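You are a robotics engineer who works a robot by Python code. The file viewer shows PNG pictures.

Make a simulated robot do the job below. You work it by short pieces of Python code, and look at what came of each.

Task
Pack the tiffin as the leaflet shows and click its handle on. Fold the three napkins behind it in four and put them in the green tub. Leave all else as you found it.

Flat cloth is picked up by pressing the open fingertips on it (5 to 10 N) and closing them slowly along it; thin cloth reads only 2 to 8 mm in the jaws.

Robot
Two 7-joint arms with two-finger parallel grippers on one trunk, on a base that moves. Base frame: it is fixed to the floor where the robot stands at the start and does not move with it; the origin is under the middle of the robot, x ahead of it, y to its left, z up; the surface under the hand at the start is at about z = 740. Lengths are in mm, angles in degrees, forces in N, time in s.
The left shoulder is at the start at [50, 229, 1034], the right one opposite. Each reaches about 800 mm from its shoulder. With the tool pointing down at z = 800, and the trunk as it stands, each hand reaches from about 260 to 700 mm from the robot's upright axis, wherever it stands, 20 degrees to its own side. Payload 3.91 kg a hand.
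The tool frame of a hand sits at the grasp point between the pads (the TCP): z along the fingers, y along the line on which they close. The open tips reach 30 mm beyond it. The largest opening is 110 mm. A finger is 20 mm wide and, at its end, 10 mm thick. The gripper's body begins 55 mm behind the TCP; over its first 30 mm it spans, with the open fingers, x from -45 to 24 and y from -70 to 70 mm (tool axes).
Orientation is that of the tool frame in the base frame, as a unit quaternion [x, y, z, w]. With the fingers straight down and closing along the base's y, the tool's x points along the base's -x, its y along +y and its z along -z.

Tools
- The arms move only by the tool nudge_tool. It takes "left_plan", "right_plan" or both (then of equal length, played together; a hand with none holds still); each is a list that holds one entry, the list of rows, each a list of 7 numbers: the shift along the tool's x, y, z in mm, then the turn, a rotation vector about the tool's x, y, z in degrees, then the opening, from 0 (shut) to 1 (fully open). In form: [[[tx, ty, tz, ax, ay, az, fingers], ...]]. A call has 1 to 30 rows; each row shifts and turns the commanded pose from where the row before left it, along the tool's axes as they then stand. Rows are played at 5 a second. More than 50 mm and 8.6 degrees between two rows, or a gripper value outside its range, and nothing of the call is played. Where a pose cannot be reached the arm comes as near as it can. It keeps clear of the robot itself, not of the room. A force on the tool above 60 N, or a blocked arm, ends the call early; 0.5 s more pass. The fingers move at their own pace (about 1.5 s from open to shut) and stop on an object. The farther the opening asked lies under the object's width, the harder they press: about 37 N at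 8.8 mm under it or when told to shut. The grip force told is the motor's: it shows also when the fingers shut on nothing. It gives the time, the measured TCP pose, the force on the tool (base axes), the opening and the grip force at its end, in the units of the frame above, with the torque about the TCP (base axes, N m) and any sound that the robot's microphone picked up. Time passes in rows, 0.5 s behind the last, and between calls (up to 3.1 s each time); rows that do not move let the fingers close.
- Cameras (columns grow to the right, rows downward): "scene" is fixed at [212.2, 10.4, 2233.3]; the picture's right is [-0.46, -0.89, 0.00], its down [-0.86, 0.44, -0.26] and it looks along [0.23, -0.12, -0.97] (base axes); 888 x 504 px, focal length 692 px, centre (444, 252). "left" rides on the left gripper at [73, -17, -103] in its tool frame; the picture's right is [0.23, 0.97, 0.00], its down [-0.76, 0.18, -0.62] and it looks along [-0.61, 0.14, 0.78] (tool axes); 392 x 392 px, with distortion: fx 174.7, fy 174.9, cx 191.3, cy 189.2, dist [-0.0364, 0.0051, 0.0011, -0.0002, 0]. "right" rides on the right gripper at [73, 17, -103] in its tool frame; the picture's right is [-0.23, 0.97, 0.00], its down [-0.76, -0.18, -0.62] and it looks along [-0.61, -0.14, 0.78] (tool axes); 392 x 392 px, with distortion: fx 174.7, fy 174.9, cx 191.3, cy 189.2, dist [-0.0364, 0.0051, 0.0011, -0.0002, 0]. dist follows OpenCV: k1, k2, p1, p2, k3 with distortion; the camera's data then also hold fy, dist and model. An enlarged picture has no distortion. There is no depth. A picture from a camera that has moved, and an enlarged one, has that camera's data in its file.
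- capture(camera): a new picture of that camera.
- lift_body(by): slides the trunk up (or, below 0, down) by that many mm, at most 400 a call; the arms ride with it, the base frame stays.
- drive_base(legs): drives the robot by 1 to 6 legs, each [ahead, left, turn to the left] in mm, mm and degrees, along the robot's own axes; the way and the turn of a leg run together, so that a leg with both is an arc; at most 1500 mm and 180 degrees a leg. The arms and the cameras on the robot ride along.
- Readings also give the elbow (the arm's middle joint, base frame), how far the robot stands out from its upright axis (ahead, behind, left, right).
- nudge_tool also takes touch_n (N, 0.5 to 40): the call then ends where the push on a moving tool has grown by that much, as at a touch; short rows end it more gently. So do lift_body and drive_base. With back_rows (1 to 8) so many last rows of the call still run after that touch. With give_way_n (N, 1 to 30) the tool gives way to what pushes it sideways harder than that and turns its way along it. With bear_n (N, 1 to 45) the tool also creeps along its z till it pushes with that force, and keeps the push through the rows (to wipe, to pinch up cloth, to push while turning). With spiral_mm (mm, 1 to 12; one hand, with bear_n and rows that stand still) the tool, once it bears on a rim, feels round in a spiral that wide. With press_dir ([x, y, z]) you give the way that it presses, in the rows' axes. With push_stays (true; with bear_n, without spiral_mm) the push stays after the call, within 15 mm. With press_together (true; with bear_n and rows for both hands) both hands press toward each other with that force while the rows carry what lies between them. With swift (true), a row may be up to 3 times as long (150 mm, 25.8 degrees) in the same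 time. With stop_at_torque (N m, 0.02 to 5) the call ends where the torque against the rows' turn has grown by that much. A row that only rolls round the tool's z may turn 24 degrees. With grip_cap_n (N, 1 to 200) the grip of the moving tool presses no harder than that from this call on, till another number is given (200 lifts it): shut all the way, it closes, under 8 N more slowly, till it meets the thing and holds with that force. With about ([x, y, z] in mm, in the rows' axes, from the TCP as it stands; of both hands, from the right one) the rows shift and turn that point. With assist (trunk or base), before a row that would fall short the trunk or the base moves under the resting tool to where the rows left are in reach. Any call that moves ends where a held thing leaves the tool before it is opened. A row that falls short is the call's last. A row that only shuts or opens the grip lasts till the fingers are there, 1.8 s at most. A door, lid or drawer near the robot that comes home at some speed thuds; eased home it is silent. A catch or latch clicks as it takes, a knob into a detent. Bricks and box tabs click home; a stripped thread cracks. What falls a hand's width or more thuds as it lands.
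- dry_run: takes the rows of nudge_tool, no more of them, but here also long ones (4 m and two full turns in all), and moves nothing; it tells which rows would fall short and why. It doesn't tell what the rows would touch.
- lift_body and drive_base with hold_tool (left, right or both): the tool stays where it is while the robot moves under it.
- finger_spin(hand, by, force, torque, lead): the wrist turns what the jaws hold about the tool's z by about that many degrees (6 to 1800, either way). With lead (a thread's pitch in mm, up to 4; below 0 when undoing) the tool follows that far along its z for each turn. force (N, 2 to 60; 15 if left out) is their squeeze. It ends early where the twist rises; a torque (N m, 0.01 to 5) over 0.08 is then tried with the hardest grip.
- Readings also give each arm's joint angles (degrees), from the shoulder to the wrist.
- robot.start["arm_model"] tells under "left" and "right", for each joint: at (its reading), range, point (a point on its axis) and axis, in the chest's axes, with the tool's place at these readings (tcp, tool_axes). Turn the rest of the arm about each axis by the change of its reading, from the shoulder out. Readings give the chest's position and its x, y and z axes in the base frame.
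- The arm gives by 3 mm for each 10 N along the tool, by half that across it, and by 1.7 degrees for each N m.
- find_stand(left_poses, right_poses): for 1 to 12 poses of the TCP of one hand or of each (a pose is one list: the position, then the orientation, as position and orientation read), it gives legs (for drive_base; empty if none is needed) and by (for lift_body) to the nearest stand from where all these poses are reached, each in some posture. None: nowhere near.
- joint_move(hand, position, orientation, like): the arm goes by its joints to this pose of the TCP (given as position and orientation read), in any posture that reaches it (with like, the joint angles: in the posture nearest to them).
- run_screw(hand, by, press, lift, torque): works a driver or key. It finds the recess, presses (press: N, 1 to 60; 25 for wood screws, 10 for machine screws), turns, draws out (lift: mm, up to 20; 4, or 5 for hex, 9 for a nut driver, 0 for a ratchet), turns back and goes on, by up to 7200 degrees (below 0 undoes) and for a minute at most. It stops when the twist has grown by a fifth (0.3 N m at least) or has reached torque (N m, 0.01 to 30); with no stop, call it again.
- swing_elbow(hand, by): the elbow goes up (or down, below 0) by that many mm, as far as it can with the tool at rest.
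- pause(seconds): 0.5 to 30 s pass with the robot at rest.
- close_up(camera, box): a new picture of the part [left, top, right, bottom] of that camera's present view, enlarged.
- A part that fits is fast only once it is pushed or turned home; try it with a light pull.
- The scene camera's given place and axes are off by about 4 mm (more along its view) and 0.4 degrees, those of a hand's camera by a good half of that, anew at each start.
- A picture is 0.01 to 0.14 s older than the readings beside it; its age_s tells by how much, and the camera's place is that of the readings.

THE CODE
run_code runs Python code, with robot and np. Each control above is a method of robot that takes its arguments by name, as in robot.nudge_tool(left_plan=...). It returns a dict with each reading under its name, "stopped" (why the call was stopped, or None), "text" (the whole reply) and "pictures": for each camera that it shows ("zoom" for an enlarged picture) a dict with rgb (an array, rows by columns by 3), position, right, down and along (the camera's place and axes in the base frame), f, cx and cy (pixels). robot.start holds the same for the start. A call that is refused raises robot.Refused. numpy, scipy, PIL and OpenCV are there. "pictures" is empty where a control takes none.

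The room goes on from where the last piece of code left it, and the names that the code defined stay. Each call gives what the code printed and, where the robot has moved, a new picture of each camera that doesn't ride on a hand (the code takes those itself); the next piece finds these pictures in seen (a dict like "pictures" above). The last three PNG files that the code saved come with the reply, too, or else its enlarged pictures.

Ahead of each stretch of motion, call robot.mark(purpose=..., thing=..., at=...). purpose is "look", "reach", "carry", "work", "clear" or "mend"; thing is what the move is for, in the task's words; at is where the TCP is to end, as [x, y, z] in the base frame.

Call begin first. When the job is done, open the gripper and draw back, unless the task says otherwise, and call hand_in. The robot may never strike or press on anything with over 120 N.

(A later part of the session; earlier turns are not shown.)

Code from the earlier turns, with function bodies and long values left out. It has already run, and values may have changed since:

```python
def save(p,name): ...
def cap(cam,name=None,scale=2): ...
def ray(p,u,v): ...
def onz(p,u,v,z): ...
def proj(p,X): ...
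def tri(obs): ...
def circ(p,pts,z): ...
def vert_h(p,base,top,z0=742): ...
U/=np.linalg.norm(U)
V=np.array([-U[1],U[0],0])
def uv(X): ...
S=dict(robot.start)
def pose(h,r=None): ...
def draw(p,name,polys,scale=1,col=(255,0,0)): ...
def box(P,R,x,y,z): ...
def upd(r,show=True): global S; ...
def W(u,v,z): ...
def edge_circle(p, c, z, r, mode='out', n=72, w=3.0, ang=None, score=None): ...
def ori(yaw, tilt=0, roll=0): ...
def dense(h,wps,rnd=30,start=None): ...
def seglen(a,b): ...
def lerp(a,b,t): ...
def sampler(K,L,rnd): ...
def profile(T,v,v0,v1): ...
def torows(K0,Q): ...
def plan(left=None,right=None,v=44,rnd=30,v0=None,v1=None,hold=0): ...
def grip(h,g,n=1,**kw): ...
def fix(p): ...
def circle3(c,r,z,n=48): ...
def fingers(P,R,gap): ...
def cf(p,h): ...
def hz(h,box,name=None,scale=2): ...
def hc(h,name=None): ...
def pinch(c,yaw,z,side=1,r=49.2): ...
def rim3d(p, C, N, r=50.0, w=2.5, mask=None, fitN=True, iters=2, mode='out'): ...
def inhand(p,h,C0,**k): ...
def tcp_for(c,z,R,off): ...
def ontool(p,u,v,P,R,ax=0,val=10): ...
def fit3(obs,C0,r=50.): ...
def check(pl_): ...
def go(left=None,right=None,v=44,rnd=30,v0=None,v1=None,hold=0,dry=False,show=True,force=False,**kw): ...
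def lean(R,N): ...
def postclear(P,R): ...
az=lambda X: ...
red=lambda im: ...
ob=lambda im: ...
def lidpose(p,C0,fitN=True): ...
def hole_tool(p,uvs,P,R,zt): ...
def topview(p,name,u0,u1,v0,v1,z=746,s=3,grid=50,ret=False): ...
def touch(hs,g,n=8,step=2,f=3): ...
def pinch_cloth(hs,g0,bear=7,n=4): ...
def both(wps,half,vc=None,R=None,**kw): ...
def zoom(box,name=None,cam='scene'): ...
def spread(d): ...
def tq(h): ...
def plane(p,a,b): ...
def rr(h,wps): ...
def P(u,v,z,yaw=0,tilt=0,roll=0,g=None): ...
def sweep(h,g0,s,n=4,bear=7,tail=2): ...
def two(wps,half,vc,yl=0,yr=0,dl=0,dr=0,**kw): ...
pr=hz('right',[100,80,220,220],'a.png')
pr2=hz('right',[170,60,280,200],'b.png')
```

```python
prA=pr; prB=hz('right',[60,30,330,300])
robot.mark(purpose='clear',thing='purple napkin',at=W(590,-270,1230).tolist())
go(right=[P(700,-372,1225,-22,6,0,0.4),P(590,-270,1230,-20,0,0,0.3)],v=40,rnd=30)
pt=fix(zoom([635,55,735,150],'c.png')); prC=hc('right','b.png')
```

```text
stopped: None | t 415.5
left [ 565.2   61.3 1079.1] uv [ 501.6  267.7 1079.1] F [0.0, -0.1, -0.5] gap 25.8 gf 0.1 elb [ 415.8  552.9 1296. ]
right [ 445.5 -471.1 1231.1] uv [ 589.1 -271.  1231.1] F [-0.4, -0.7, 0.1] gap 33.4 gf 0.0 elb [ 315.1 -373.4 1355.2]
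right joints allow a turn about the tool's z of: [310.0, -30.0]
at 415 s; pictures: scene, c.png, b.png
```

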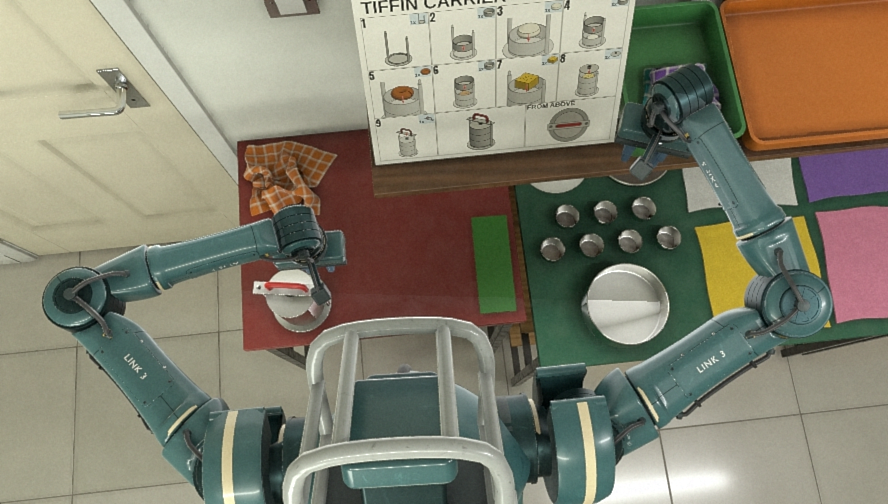

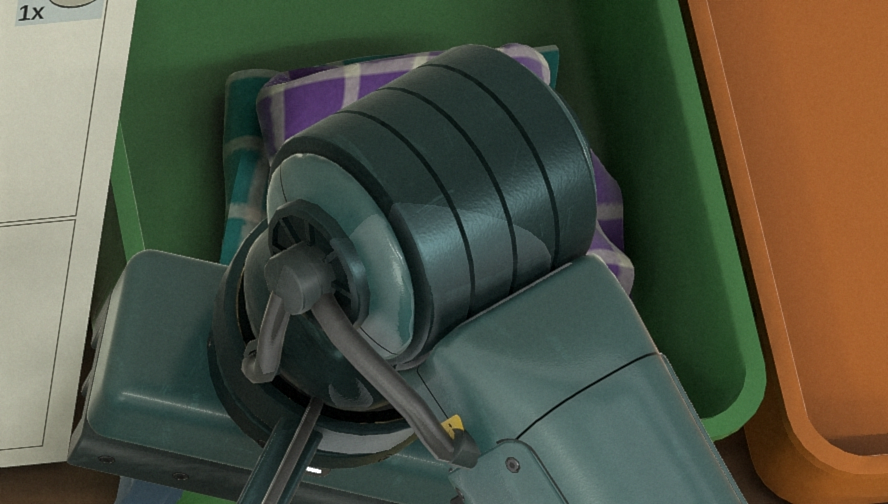

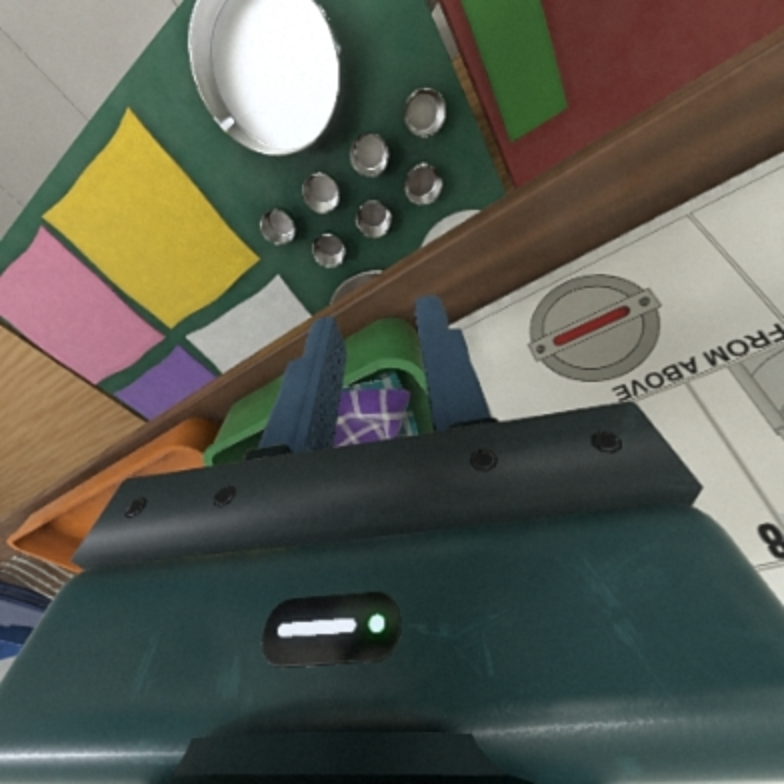

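```python
robot.mark(purpose='clear',thing='purple napkin',at=W(510,-100,1170).tolist())
go(right=[P(530,-190,1210,-10,0,0,0.25),P(510,-100,1170,-3,0,0,0.23)],v=40,rnd=30)
pt=fix(zoom([635,55,735,150],'c.png')); draw(prB,'a.png',[],2)
```

```text
stopped: None | t 417.4
left [ 565.1   61.1 1079. ] uv [ 501.5  267.4 1079. ] F [0.1, -0.1, -0.6] gap 25.8 gf 0.1 elb [ 415.7  553.  1297. ]
right [ 436.1 -282.7 1169.4] uv [ 510.1  -99.7 1169.4] F [0.3, -0.3, -0.4] gap 26.5 gf 0.0 elb [ 347.7 -352.8 1362. ]
right joints allow a turn about the tool's z of: [300.0, -50.0]
at 417 s; pictures: scene, c.png, a.png
```

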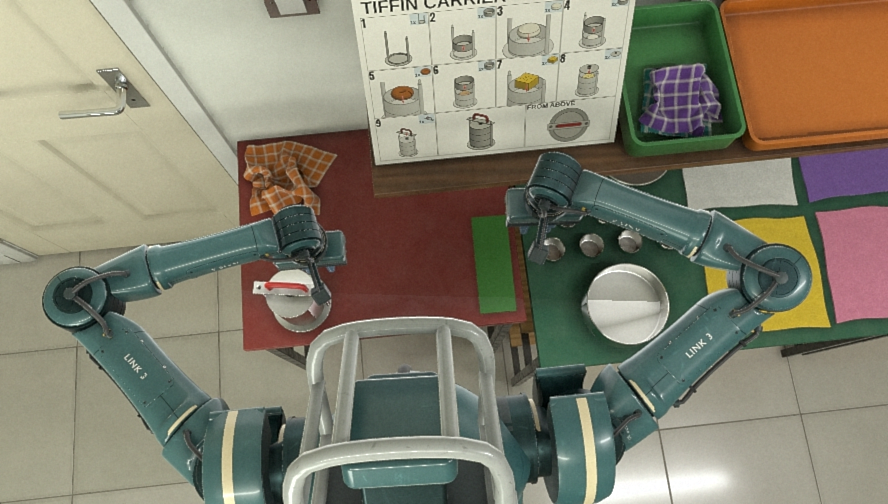

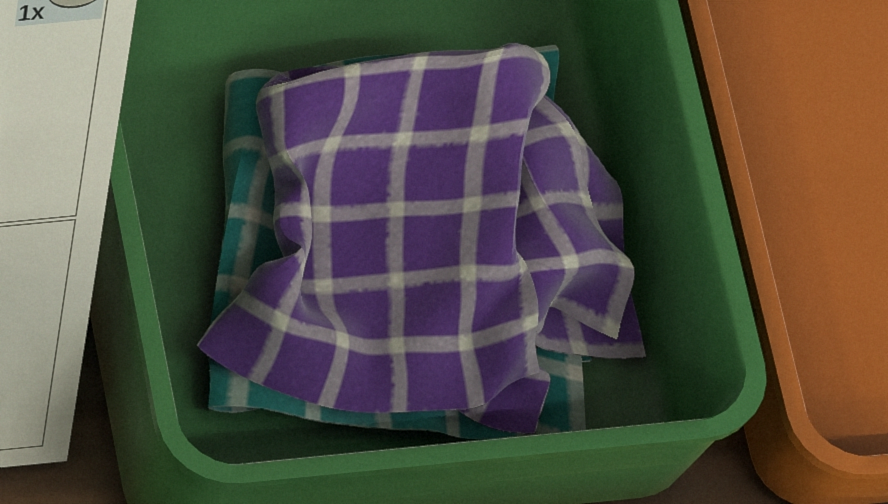

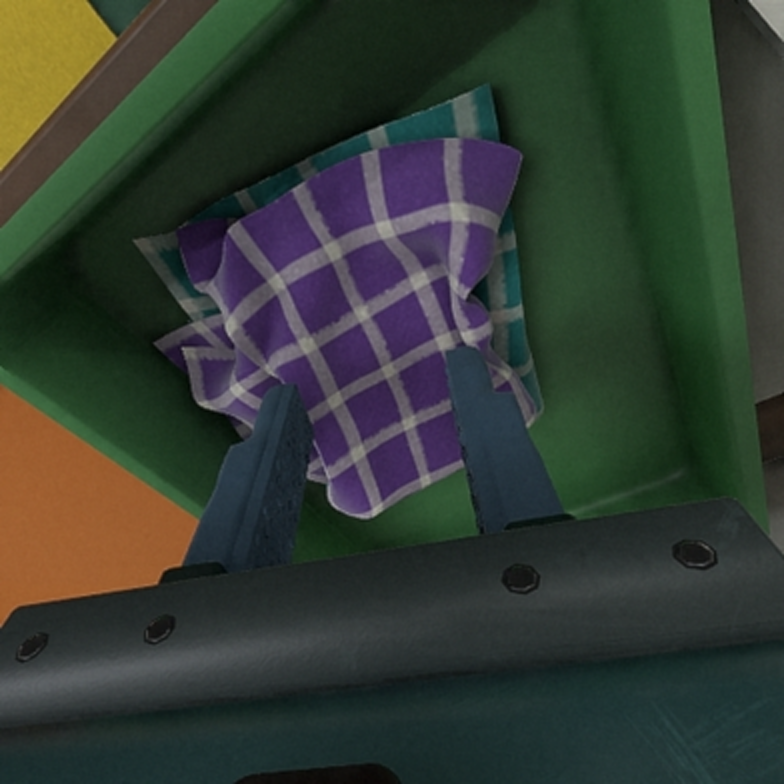

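```python
pts={'bottom corner':((178,229),(536,432)),'third':((153,343),(646,356)),'second':((182,347),(616,337)),'ear':((522,150),(197,346)),'top near line':((229,227),(484,409)),'top far line':((372,513),(496,54)),'top hem mid':((233,325),(528,322)),'second bump':((197,400),(631,268)),'teal corner':((490,84),(210,410))}
for k,(a,b) in pts.items():
    X,e=tri([(prB,a[0]/2,a[1]/2),(pt,*b)]);print(k,uv(X),e)
```

```text
bottom corner [ 656.3 -421.4 1107.2] [3.5, 3.5]
third [ 685.2 -471.8 1094.4] [1.8, 1.8]
second [ 694.1 -464.2 1092.1] [1.7, 1.7]
ear [ 690.1 -310.1 1129.5] [1.3, 1.3]
top near line [ 663.8 -402.7 1114.7] [3.3, 3.3]
top far line [ 768.2 -412.  1161.3] [1.6, 1.6]
top hem mid [ 690.7 -423.1 1118.8] [1.8, 1.8]
second bump [ 711.9 -467.5 1108.3] [1.0, 1.0]
teal corner [ 671.5 -312.  1122.7] [2.9, 2.9]
at 417 s; pictures: none, as the robot has not moved
```

```python
robot.mark(purpose='mend',thing='purple napkin',at=W(668,-398,1178).tolist())
wp=[P(560,-250,1222,-14,0,0,0.2),P(650,-385,1222,-20,2,0,0.15),P(667,-398,1185,-20,2,1,0.14)]
rr('right',wp+[P(667,-398,1147,-20,2,1),P(668,-432,1146,-20,2,1)])
go(right=wp,v=40,rnd=25)
pr=hz('right',[90,60,290,260],'a.png'); topview(pr,'b.png',630,770,-480,-340,z=1120,s=5.5,grid=20)
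```

```text
17 rows; right hand would fall short: row 17 (row 17: joint 7 at its end (1 is at the shoulder); short by 5.0 mm and 0.0 degrees; another posture of the arm reaches the last pose; with assist the robot looks for a place from which the rows are in reach)
stopped: None | t 420.3
left [ 565.1   61.2 1079.1] uv [ 501.5  267.5 1079.1] F [0.4, -0.2, -0.6] gap 25.8 gf 0.0 elb [ 415.6  553.  1295.9]
right [ 471.5 -617.6 1183.8] uv [ 667.8 -397.2 1183.8] F [-0.2, 0.1, -0.1] gap 17.5 gf 0.0 elb [ 366.6 -344.1 1340. ]
right joints allow a turn about the tool's z of: [340.0, 0.0]
at 420 s; pictures: scene, a.png, b.png
```

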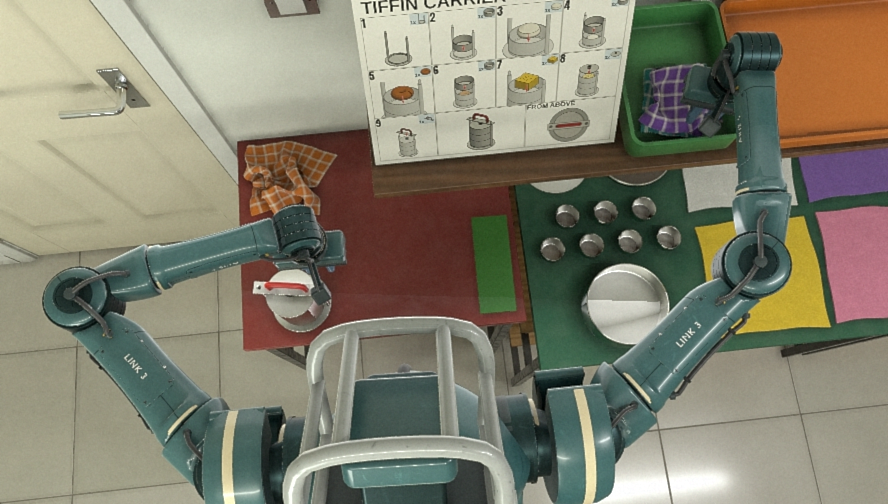

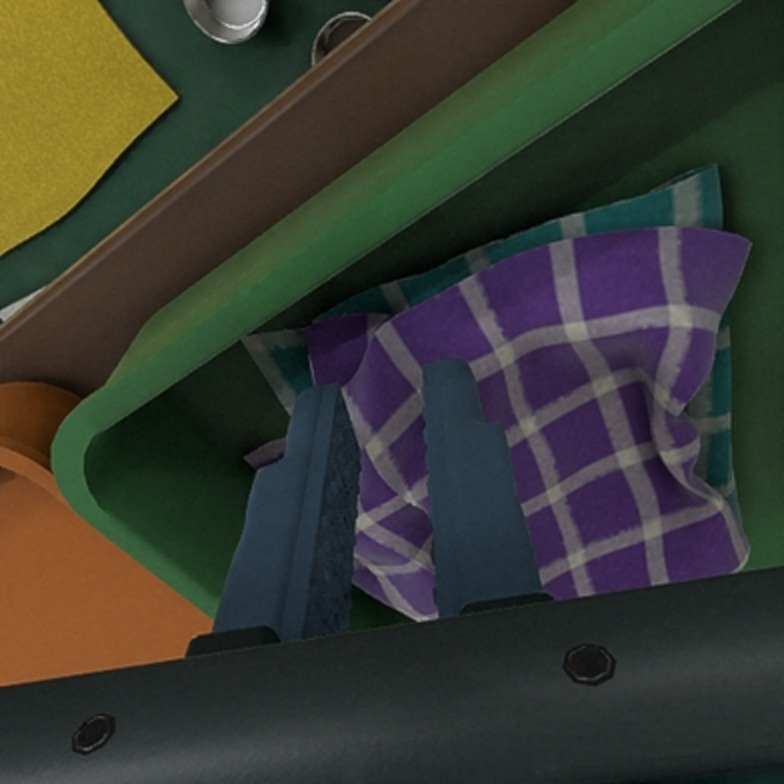

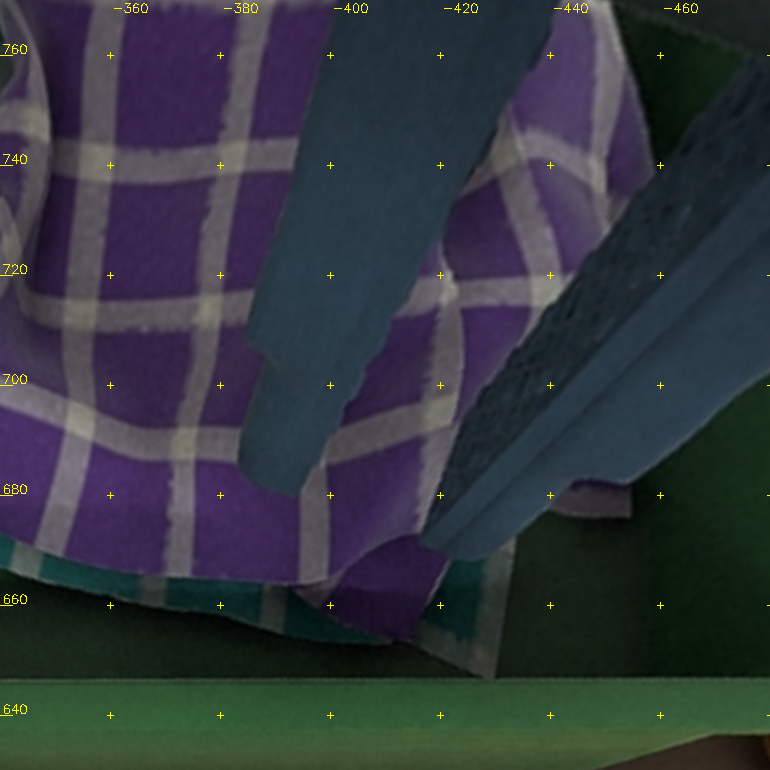

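```python
robot.mark(purpose='mend',thing='purple napkin',at=W(668,-428,1147).tolist())
go(right=[P(665,-397,1156,-24,1,1,0.14)],v=18,show=False)
touch('right',0.14,n=9,f=2.5)
pr=hz('right',[110,80,270,240],'a.png')
R=pose('right')[1]; d=R.T@(3*U-30*V)
upd(robot.nudge_tool(right_plan=[[[0,0,0,0,0,0,0.14]]+[[d[0]/5,d[1]/5,0,0,0,0,0.14]]*5],bear_n=2.5));print(tq('right'))
pr=hz('right',[90,60,290,260],'b.png'); pt=fix(zoom([635,55,735,150],'c.png'))
```

```text
stopped: stopped in row 9 (right hand): the force on the tool changed by as much as was asked; the commanded pose now lies on the row's line, as far along as the tool got | t 423.9
left [ 565.1   61.5 1079. ] uv [ 501.4  267.8 1079. ] F [0.5, 0.2, -0.9] gap 25.8 gf 0.0 elb [ 415.6  553.  1295.9]
right [ 469.9 -616.4 1144.4] uv [ 665.9 -396.7 1144.4] F [-0.2, -0.3, 1.0] gap 14.5 gf 0.1 elb [ 365.6 -348.9 1324.2]
right joints allow a turn about the tool's z of: [330.0, -10.0] stopped in row 9 (right hand): the force on the tool changed by as much as was asked; the commanded pose now lies on the row's line, as far along as the tool got
stopped: None | t 425.6
left [ 565.2   61.6 1079.1] uv [ 501.5  267.9 1079.1] F [0.4, 0.0, -0.3] gap 25.8 gf 0.1 elb [ 415.6  553.  1295.9]
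right [ 461.5 -644.8 1143.7] uv [ 668.7 -426.2 1143.7] F [-0.1, 0.2, 2.2] gap 14.5 gf 0.1 elb [ 378.  -339.5 1320.9]
right joints allow a turn about the tool's z of: [340.0, 0.0]
Tu 0.074 Tv -0.078 Fz 2.2
at 426 s; pictures: scene, a.png, b.png, c.png
```

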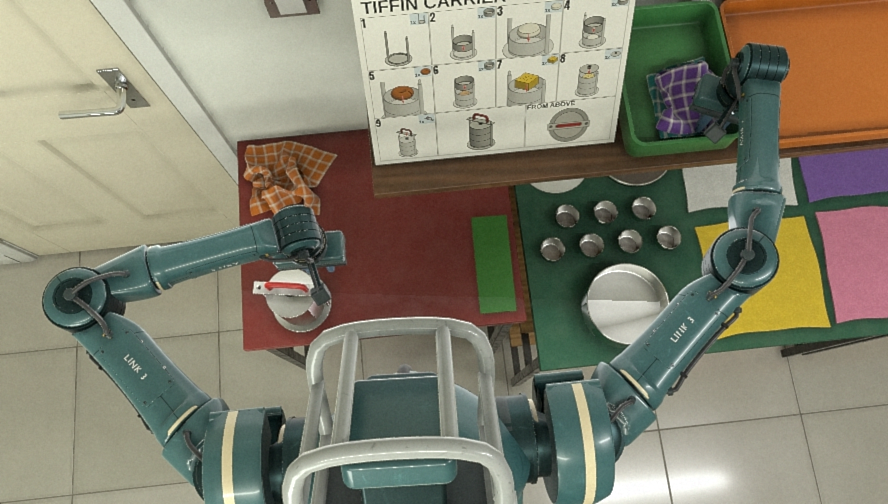

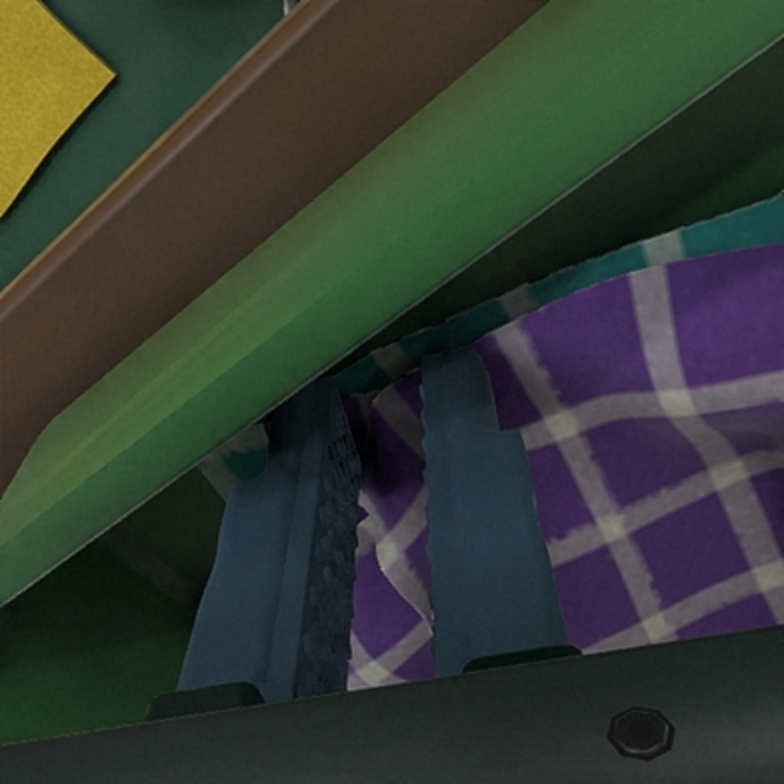

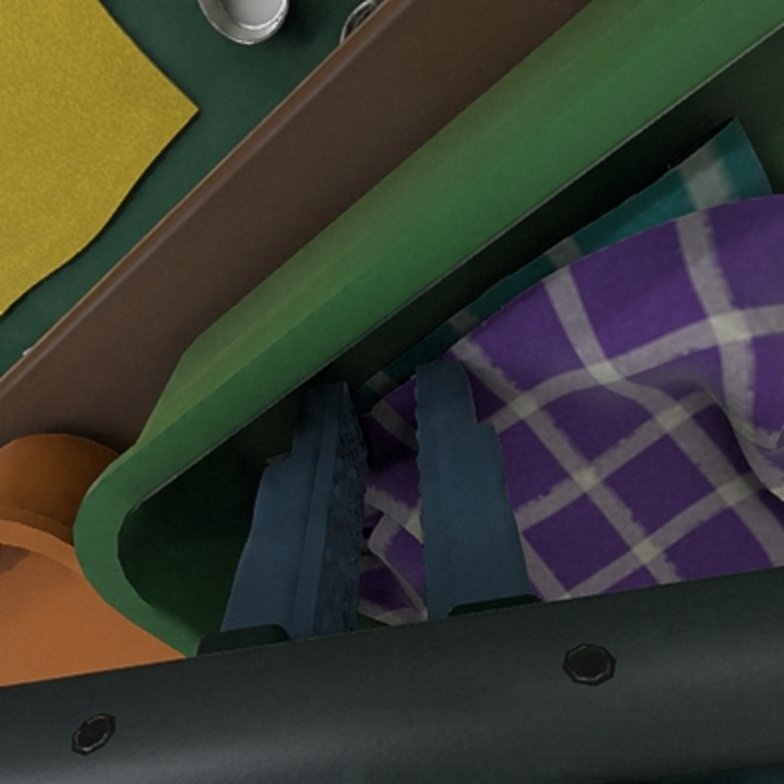

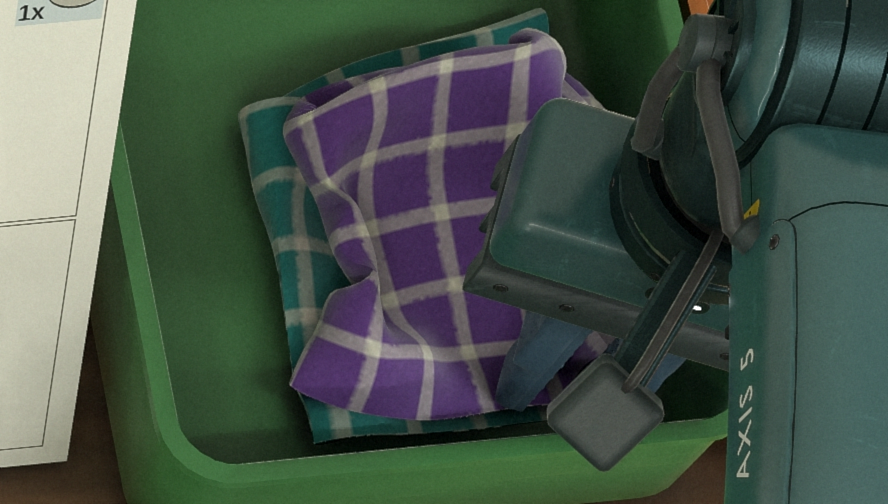

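```python
robot.mark(purpose='mend',thing='purple napkin',at=W(700,-395,1215).tolist())
go(right=[P(669,-425,1175,-24,1,0,0.14),P(700,-385,1222,-24,5,0,0.7)],v=26,rnd=15)
pr=hz('right',[80,50,300,270],'a.png'); topview(pr,'b.png',630,830,-490,-290,z=1120,s=4,grid=20); pt=fix(zoom([635,55,735,150],'c.png'))
```

```text
stopped: None | t 427.3
left [ 565.2   61.3 1079.1] uv [ 501.6  267.7 1079.1] F [0.2, 0.1, -0.6] gap 25.8 gf 0.1 elb [ 415.6  553.  1295.9]
right [ 505.3 -618.2 1220.6] uv [ 699.4 -385.2 1220.6] F [0.2, -0.2, 0.0] gap 77.3 gf 0.0 elb [ 395.6 -313.9 1354. ]
right joints allow a turn about the tool's z of: [340.0, 0.0]
at 427 s; pictures: scene, a.png, b.png, c.png
```

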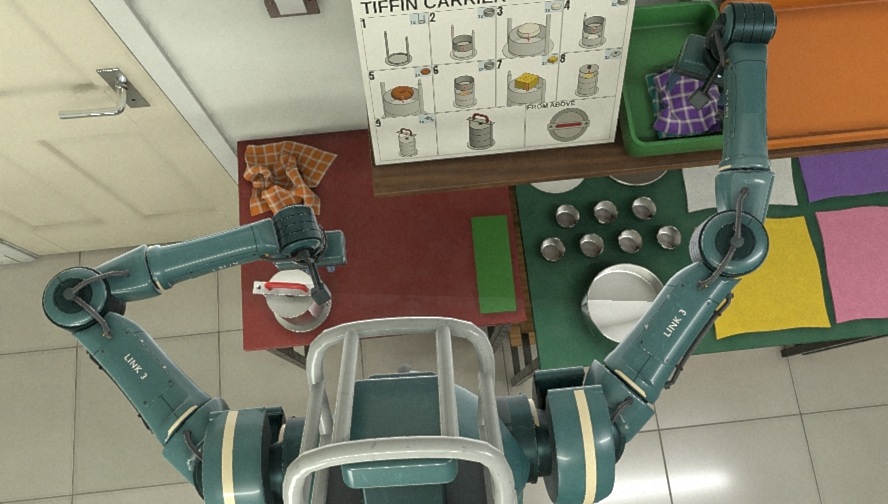

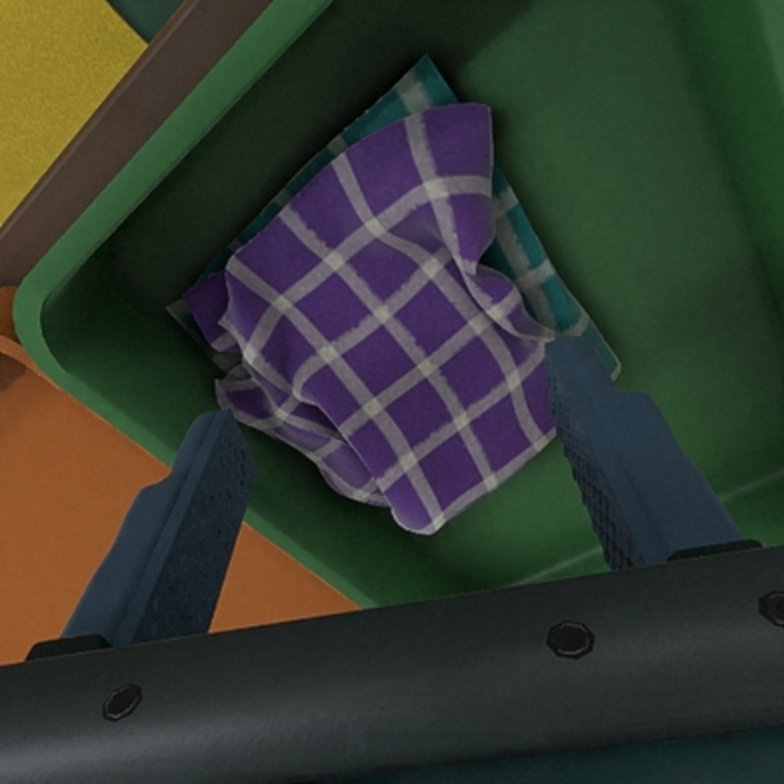

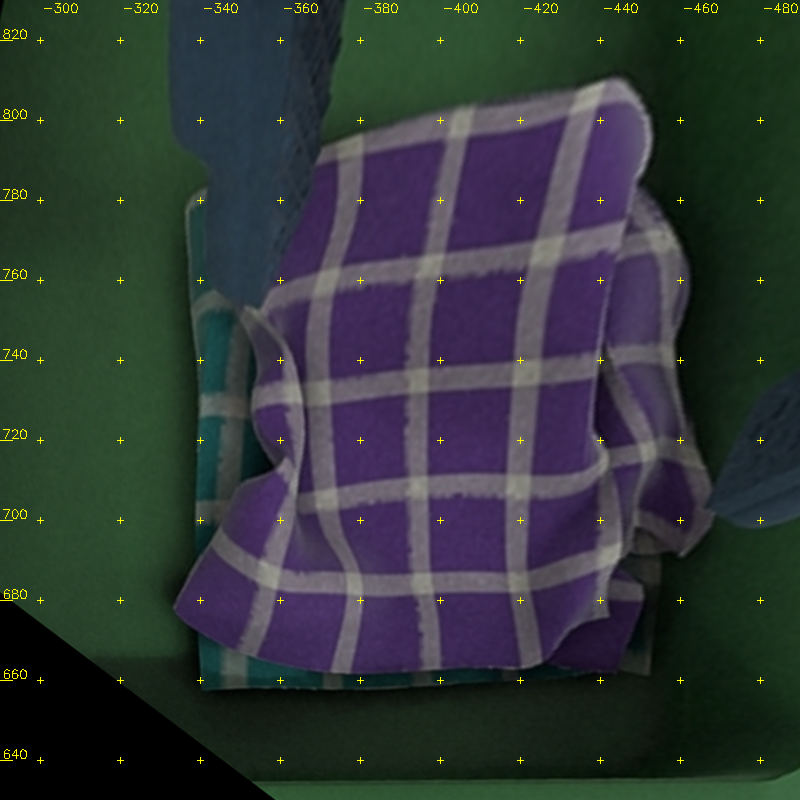

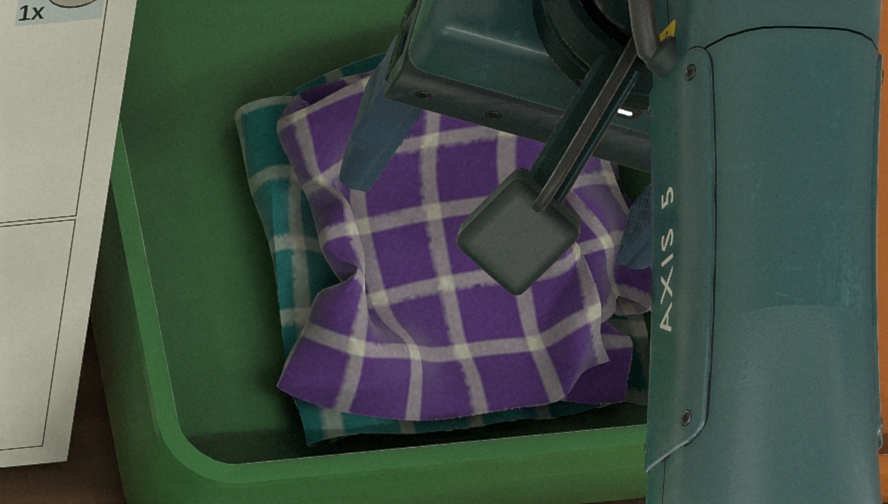

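```python
print(uv(pr['position']))
wp=[P(757,-421,1203,-27,15,0,0.0)]
rr('right',wp+[P(757,-401,1152,-27,15,0)])
robot.mark(purpose='mend',thing='purple napkin',at=W(757,-401,1153).tolist())
go(right=wp,v=24,hold=2)
pr2=hz('right',[100,80,280,260],'a.png'); pt=fix(zoom([655,35,745,125],'c.png')); print(uv(pr2['position']))
```

```text
[ 632.  -334.7 1315.2]
7 rows; right hand would fall short: row 3 (row 3: joint 7 at its end (1 is at the shoulder); short by 8.0 mm and 1.0 degrees; another posture of the arm reaches the last pose; with assist the robot looks for a place from which the rows are in reach)
Traceback (most recent call last):
  File "code194", line 5, in <module>
    go(right=wp,v=24,hold=2)
    ~~^^^^^^^^^^^^^^^^^^^^^^
  File "code42", line 17, in go
    if 'every row is in reach' not in t and not force: raise RuntimeError(t)
                                                       ^^^^^^^^^^^^^^^^^^^^^
RuntimeError: right hand would fall short: row 4 (row 4: joint 7 at its end (1 is at the shoulder); short by 16.0 mm and 2.0 degrees; no clear posture reaches the last pose from here; it does with the base 100.0 mm ahead and 0.0 to the left; it does with the tool turned by [-3.0, -29.0, 5.0] degrees about the base axes; with assist the robot looks for a place from which the rows are in reach)
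at 427 s; pictures: scene
```

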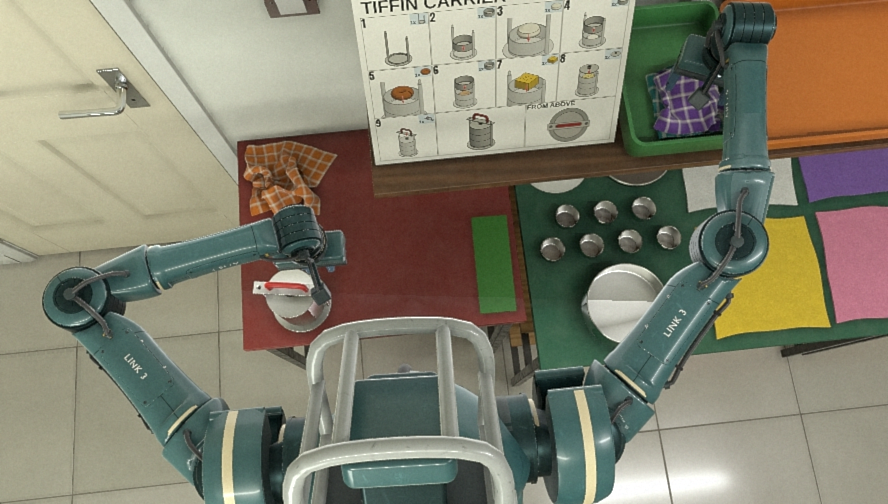

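```python
wp=[P(753,-419,1203,-33,22,0,0.0)]
rr('right',wp+[P(753,-399,1150,-33,22,0)])
go(right=wp,v=24,hold=2)
pr2=hz('right',[100,80,280,260],'a.png'); pt=fix(zoom([655,35,745,125],'c.png')); print(uv(pr2['position'])); topview(pr2,'b.png',700,830,-480,-350,z=1150,s=6,grid=20)
```

```text
8 rows; every row is in reach
stopped: None | t 429.1
left [ 565.3   61.3 1079. ] uv [ 501.7  267.7 1079. ] F [0.4, 0.1, -0.7] gap 25.8 gf 0.0 elb [ 415.6  553.  1295.9]
right [ 542.6 -670.3 1202.4] uv [ 753.4 -419.6 1202.4] F [-0.1, 0.1, 0.1] gap 0.0 gf 27.8 elb [ 404.  -310.9 1339.7]
right joints allow a turn about the tool's z of: [330.0, -10.0]
[ 674.  -346.3 1269.2]
at 429 s; pictures: scene, a.png, c.png, b.png
```

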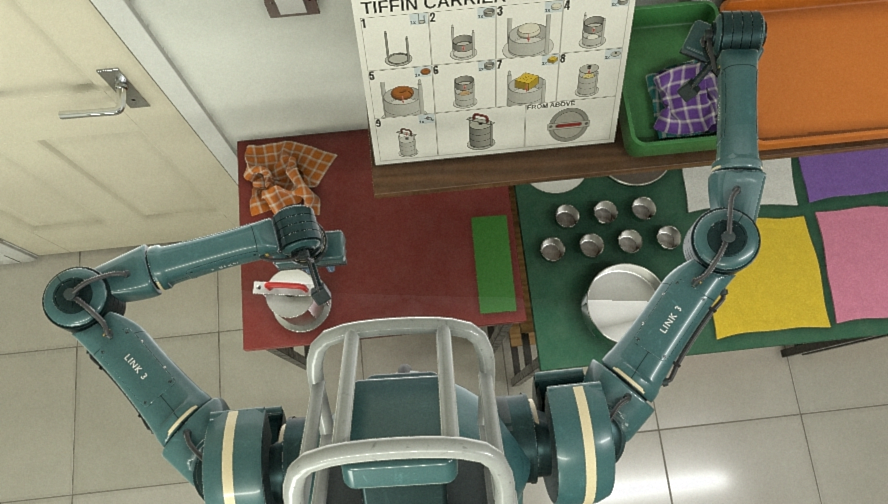

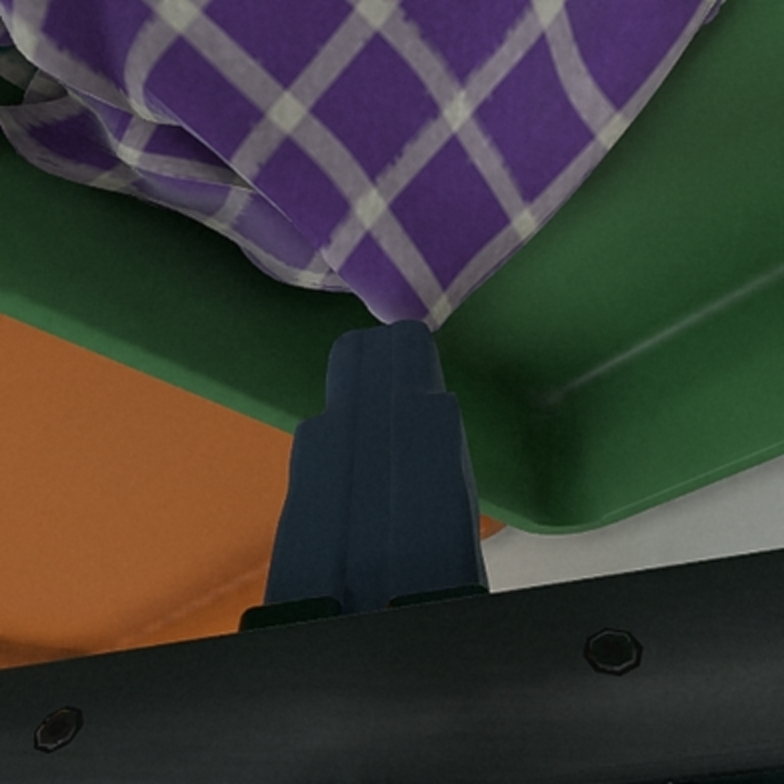

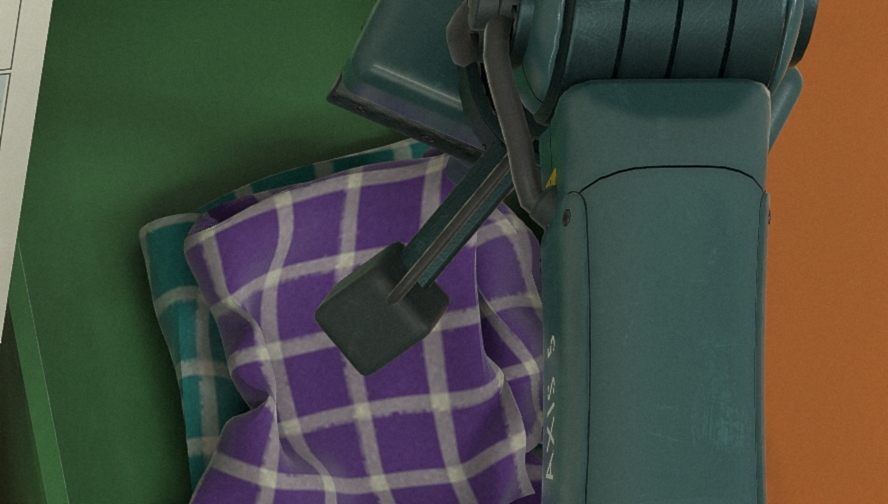

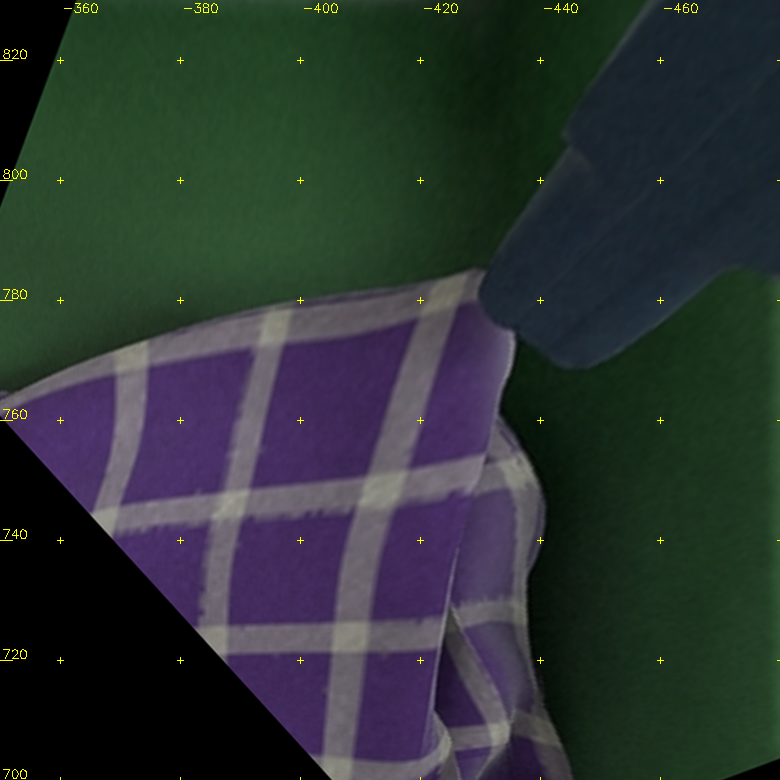

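```python
for a,b in (((432,524),(440,308)),((401,466),(370,208)),((372,410),(285,113)),((489,486),(524,224))):
    X,e=tri([(pr,a[0]/2,a[1]/2),(pr2,b[0]/2,b[1]/2)]);print(uv(X),e)
p,R=pose('right');print('tip',uv(p+30*R[:,2]))
```

```text
[ 785.8 -428.  1143.3] [0.6, 0.6]
[ 764.5 -428.  1125. ] [0.2, 0.2]
[ 729.2 -415.2 1136.8] [0.3, 0.3]
[ 775.9 -396.  1149.5] [0.1, 0.1]
tip [ 763.  -425.6 1174.6]
at 429 s; pictures: none, as the robot has not moved
```

```python
go(right=[P(761,-424,1182,-33,23,0,0.0),P(761,-404,1154,-33,23,0)],v=12,rnd=6,touch_n=4)
pr2=hz('right',[100,80,280,260],'a.png')
robot.mark(purpose='clear',thing='purple napkin',at=W(700,-380,1225).tolist())
go(right=[P(756,-403,1185,-32,21,0,0.0),P(700,-380,1225,-24,8,0,0.4)],v=28,rnd=15)
pr=hz('right',[80,50,300,270]); topview(pr,'b.png',630,830,-490,-290,z=1122,s=4,grid=20); pt=fix(zoom([635,45,735,140],'c.png'))
```

```text
stopped: None | t 431.7
left [ 565.2   61.3 1079.1] uv [ 501.6  267.7 1079.1] F [0.3, 0.0, -0.6] gap 25.8 gf 0.0 elb [ 415.6  553.  1295.9]
right [ 556.  -659.1 1155. ] uv [ 761.7 -404.2 1155. ] F [-0.3, -0.4, 0.3] gap 0.0 gf 28.0 elb [ 403.7 -315.2 1321.8]
right joints allow a turn about the tool's z of: [320.0, -20.0]
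stopped: None | t 433.6
left [ 565.3   61.3 1079. ] uv [ 501.7  267.7 1079. ] F [0.2, 0.0, -0.5] gap 25.8 gf 0.0 elb [ 415.6  553.  1295.9]
right [ 508.  -613.1 1224.8] uv [ 700.  -379.4 1224.8] F [0.2, 0.1, -0.3] gap 43.9 gf 0.0 elb [ 383.3 -326.7 1354.1]
right joints allow a turn about the tool's z of: [330.0, -10.0]
at 434 s; pictures: scene, a.png, b.png, c.png
```

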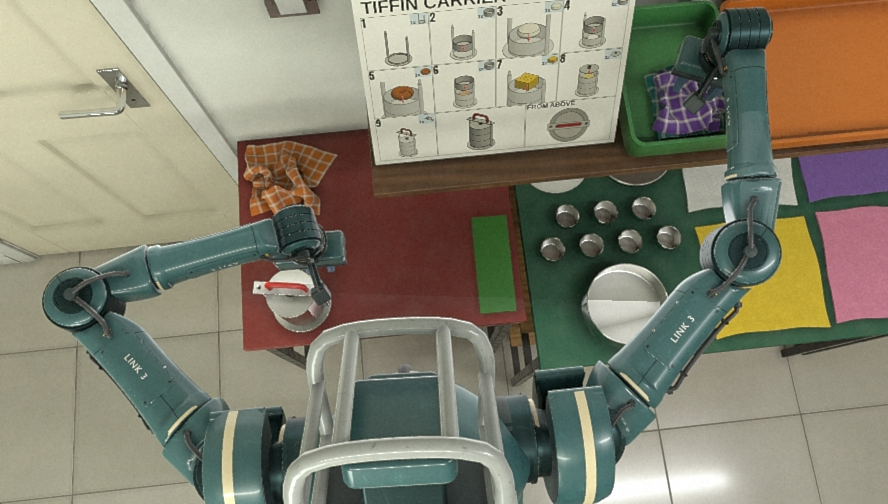

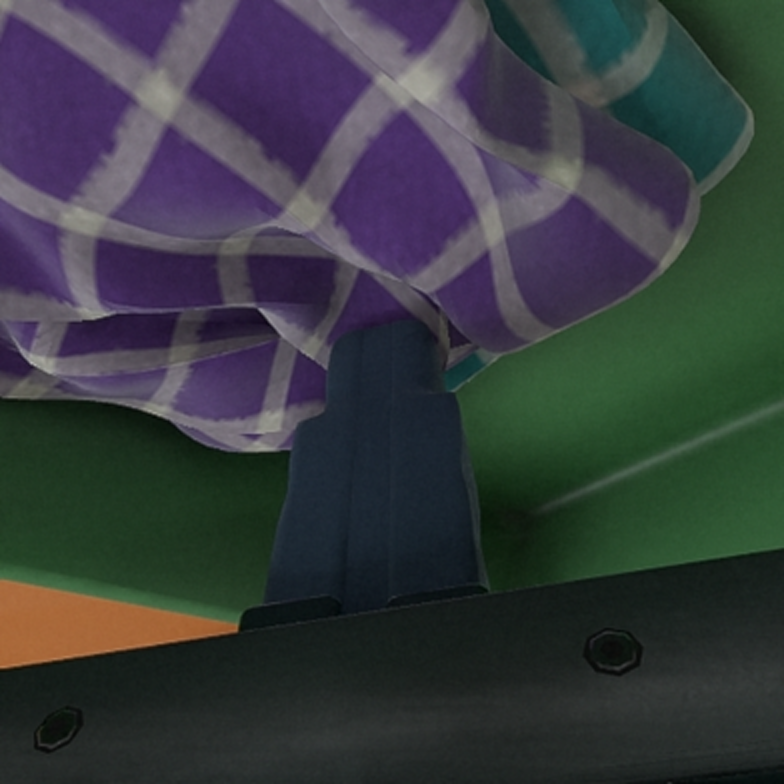

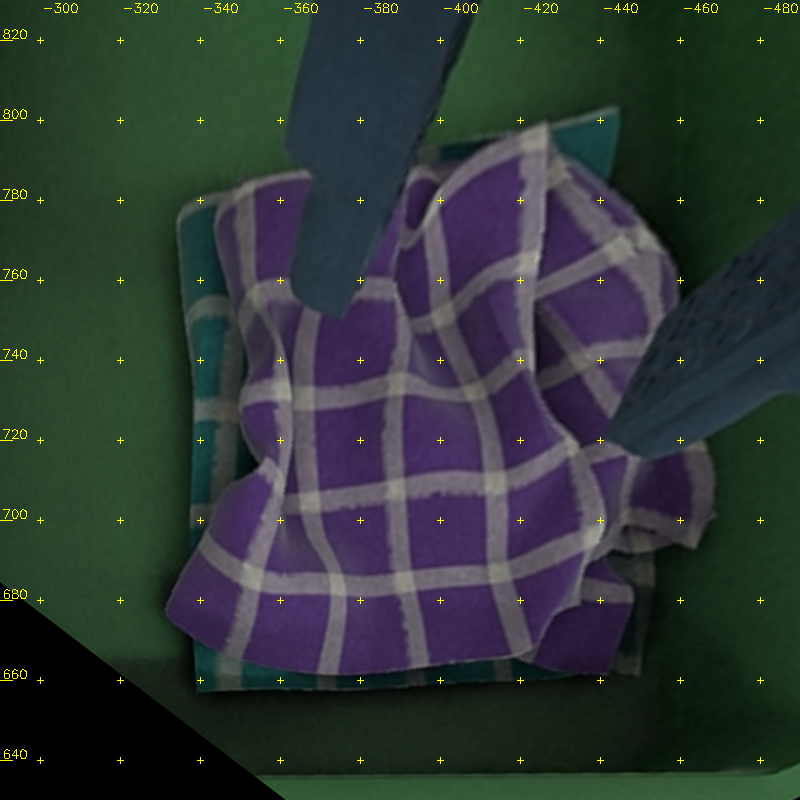

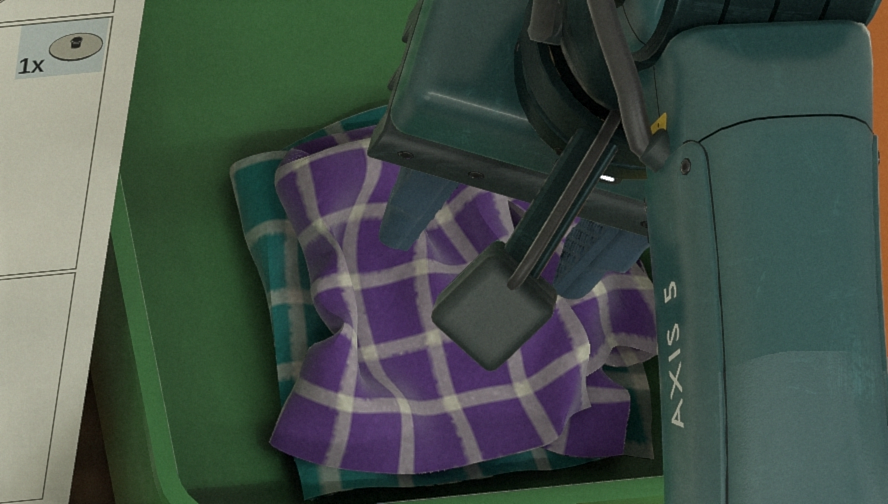

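```python
robot.mark(purpose='clear',thing='purple napkin',at=W(505,-50,1120).tolist())
go(right=[P(570,-290,1228,-20,0,0,0.3),P(515,-130,1180,-5,0,0,0.23),P(505,-50,1120,0,0,0,0.23)],v=44,rnd=40)
pt=fix(zoom([635,45,735,140],'c.png'))
po=fix(zoom([230,125,350,225],'a.png')); topview(po,'b.png',660,920,230,520,z=748,s=3,grid=25)
```

```text
stopped: None | t 436.3
left [ 565.2   61.2 1079. ] uv [ 501.6  267.6 1079. ] F [0.0, -0.1, -0.1] gap 25.8 gf 0.0 elb [ 415.6  553.  1295.9]
right [ 449.3 -234.7 1118.1] uv [ 504.4  -50.2 1118.1] F [0.0, 0.2, 0.1] gap 25.3 gf 0.0 elb [ 388.3 -324.6 1347. ]
right joints allow a turn about the tool's z of: [290.0, -60.0]
at 436 s; pictures: scene, c.png, a.png, b.png
```

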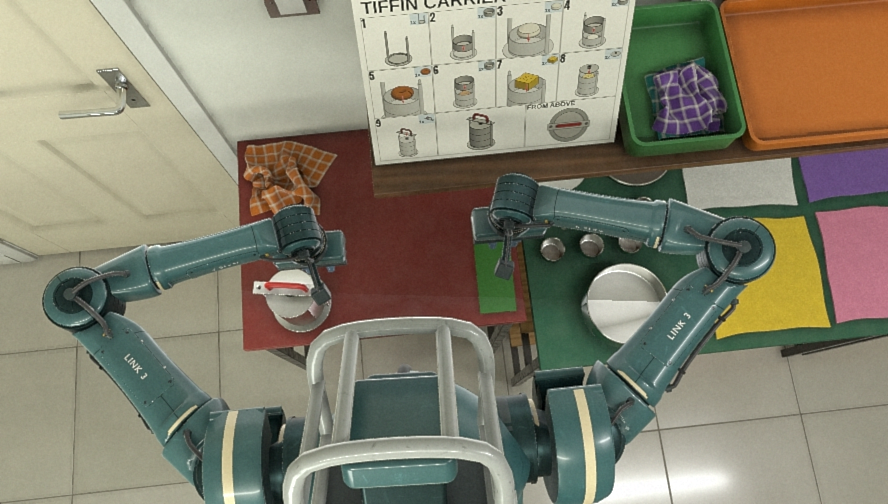

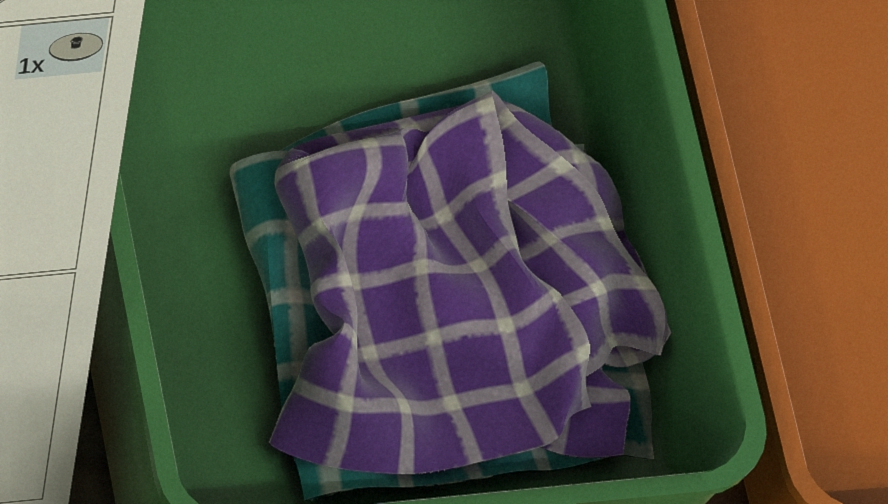

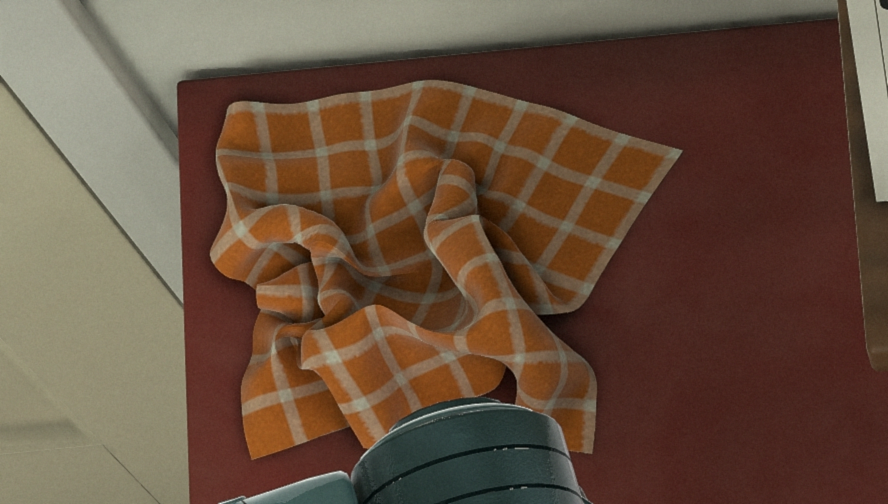

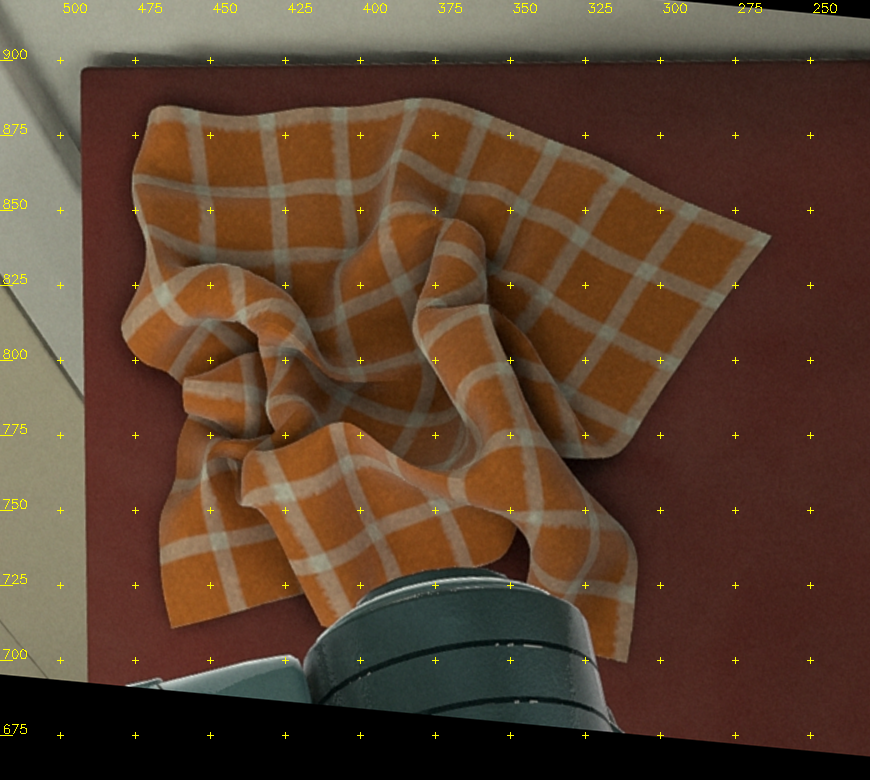

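```python
robot.mark(purpose='reach',thing='orange napkin',at=W(705,322,835).tolist())
go(left=[P(600,300,1076,0,0,0,0.1),P(700,322,1070,0,0,0,0.0)],v=44,show=False)
upd(robot.lift_body(by=-235)); print(S['chest position'])
pl=hz('left',[90,50,310,270],'a.png'); topview(pl,'b.png',660,820,260,420,z=747,s=5,grid=20)
```

```text
stopped: None | t 441.7
left [769.5  38.4 835.7] uv [699.7 322.6 835.7] F [0.3, 0.0, -0.7] gap 0.0 gf 29.0 elb [ 455.4  494.5 1051.1]
right [ 449.6 -234.7  884.5] uv [504.7 -50.1 884.5] F [-0.4, 0.4, -0.1] gap 25.3 gf 0.1 elb [ 387.7 -323.9 1115. ]

[166.3, 68.7, 1047.5]
at 442 s; pictures: scene, a.png, b.png
```

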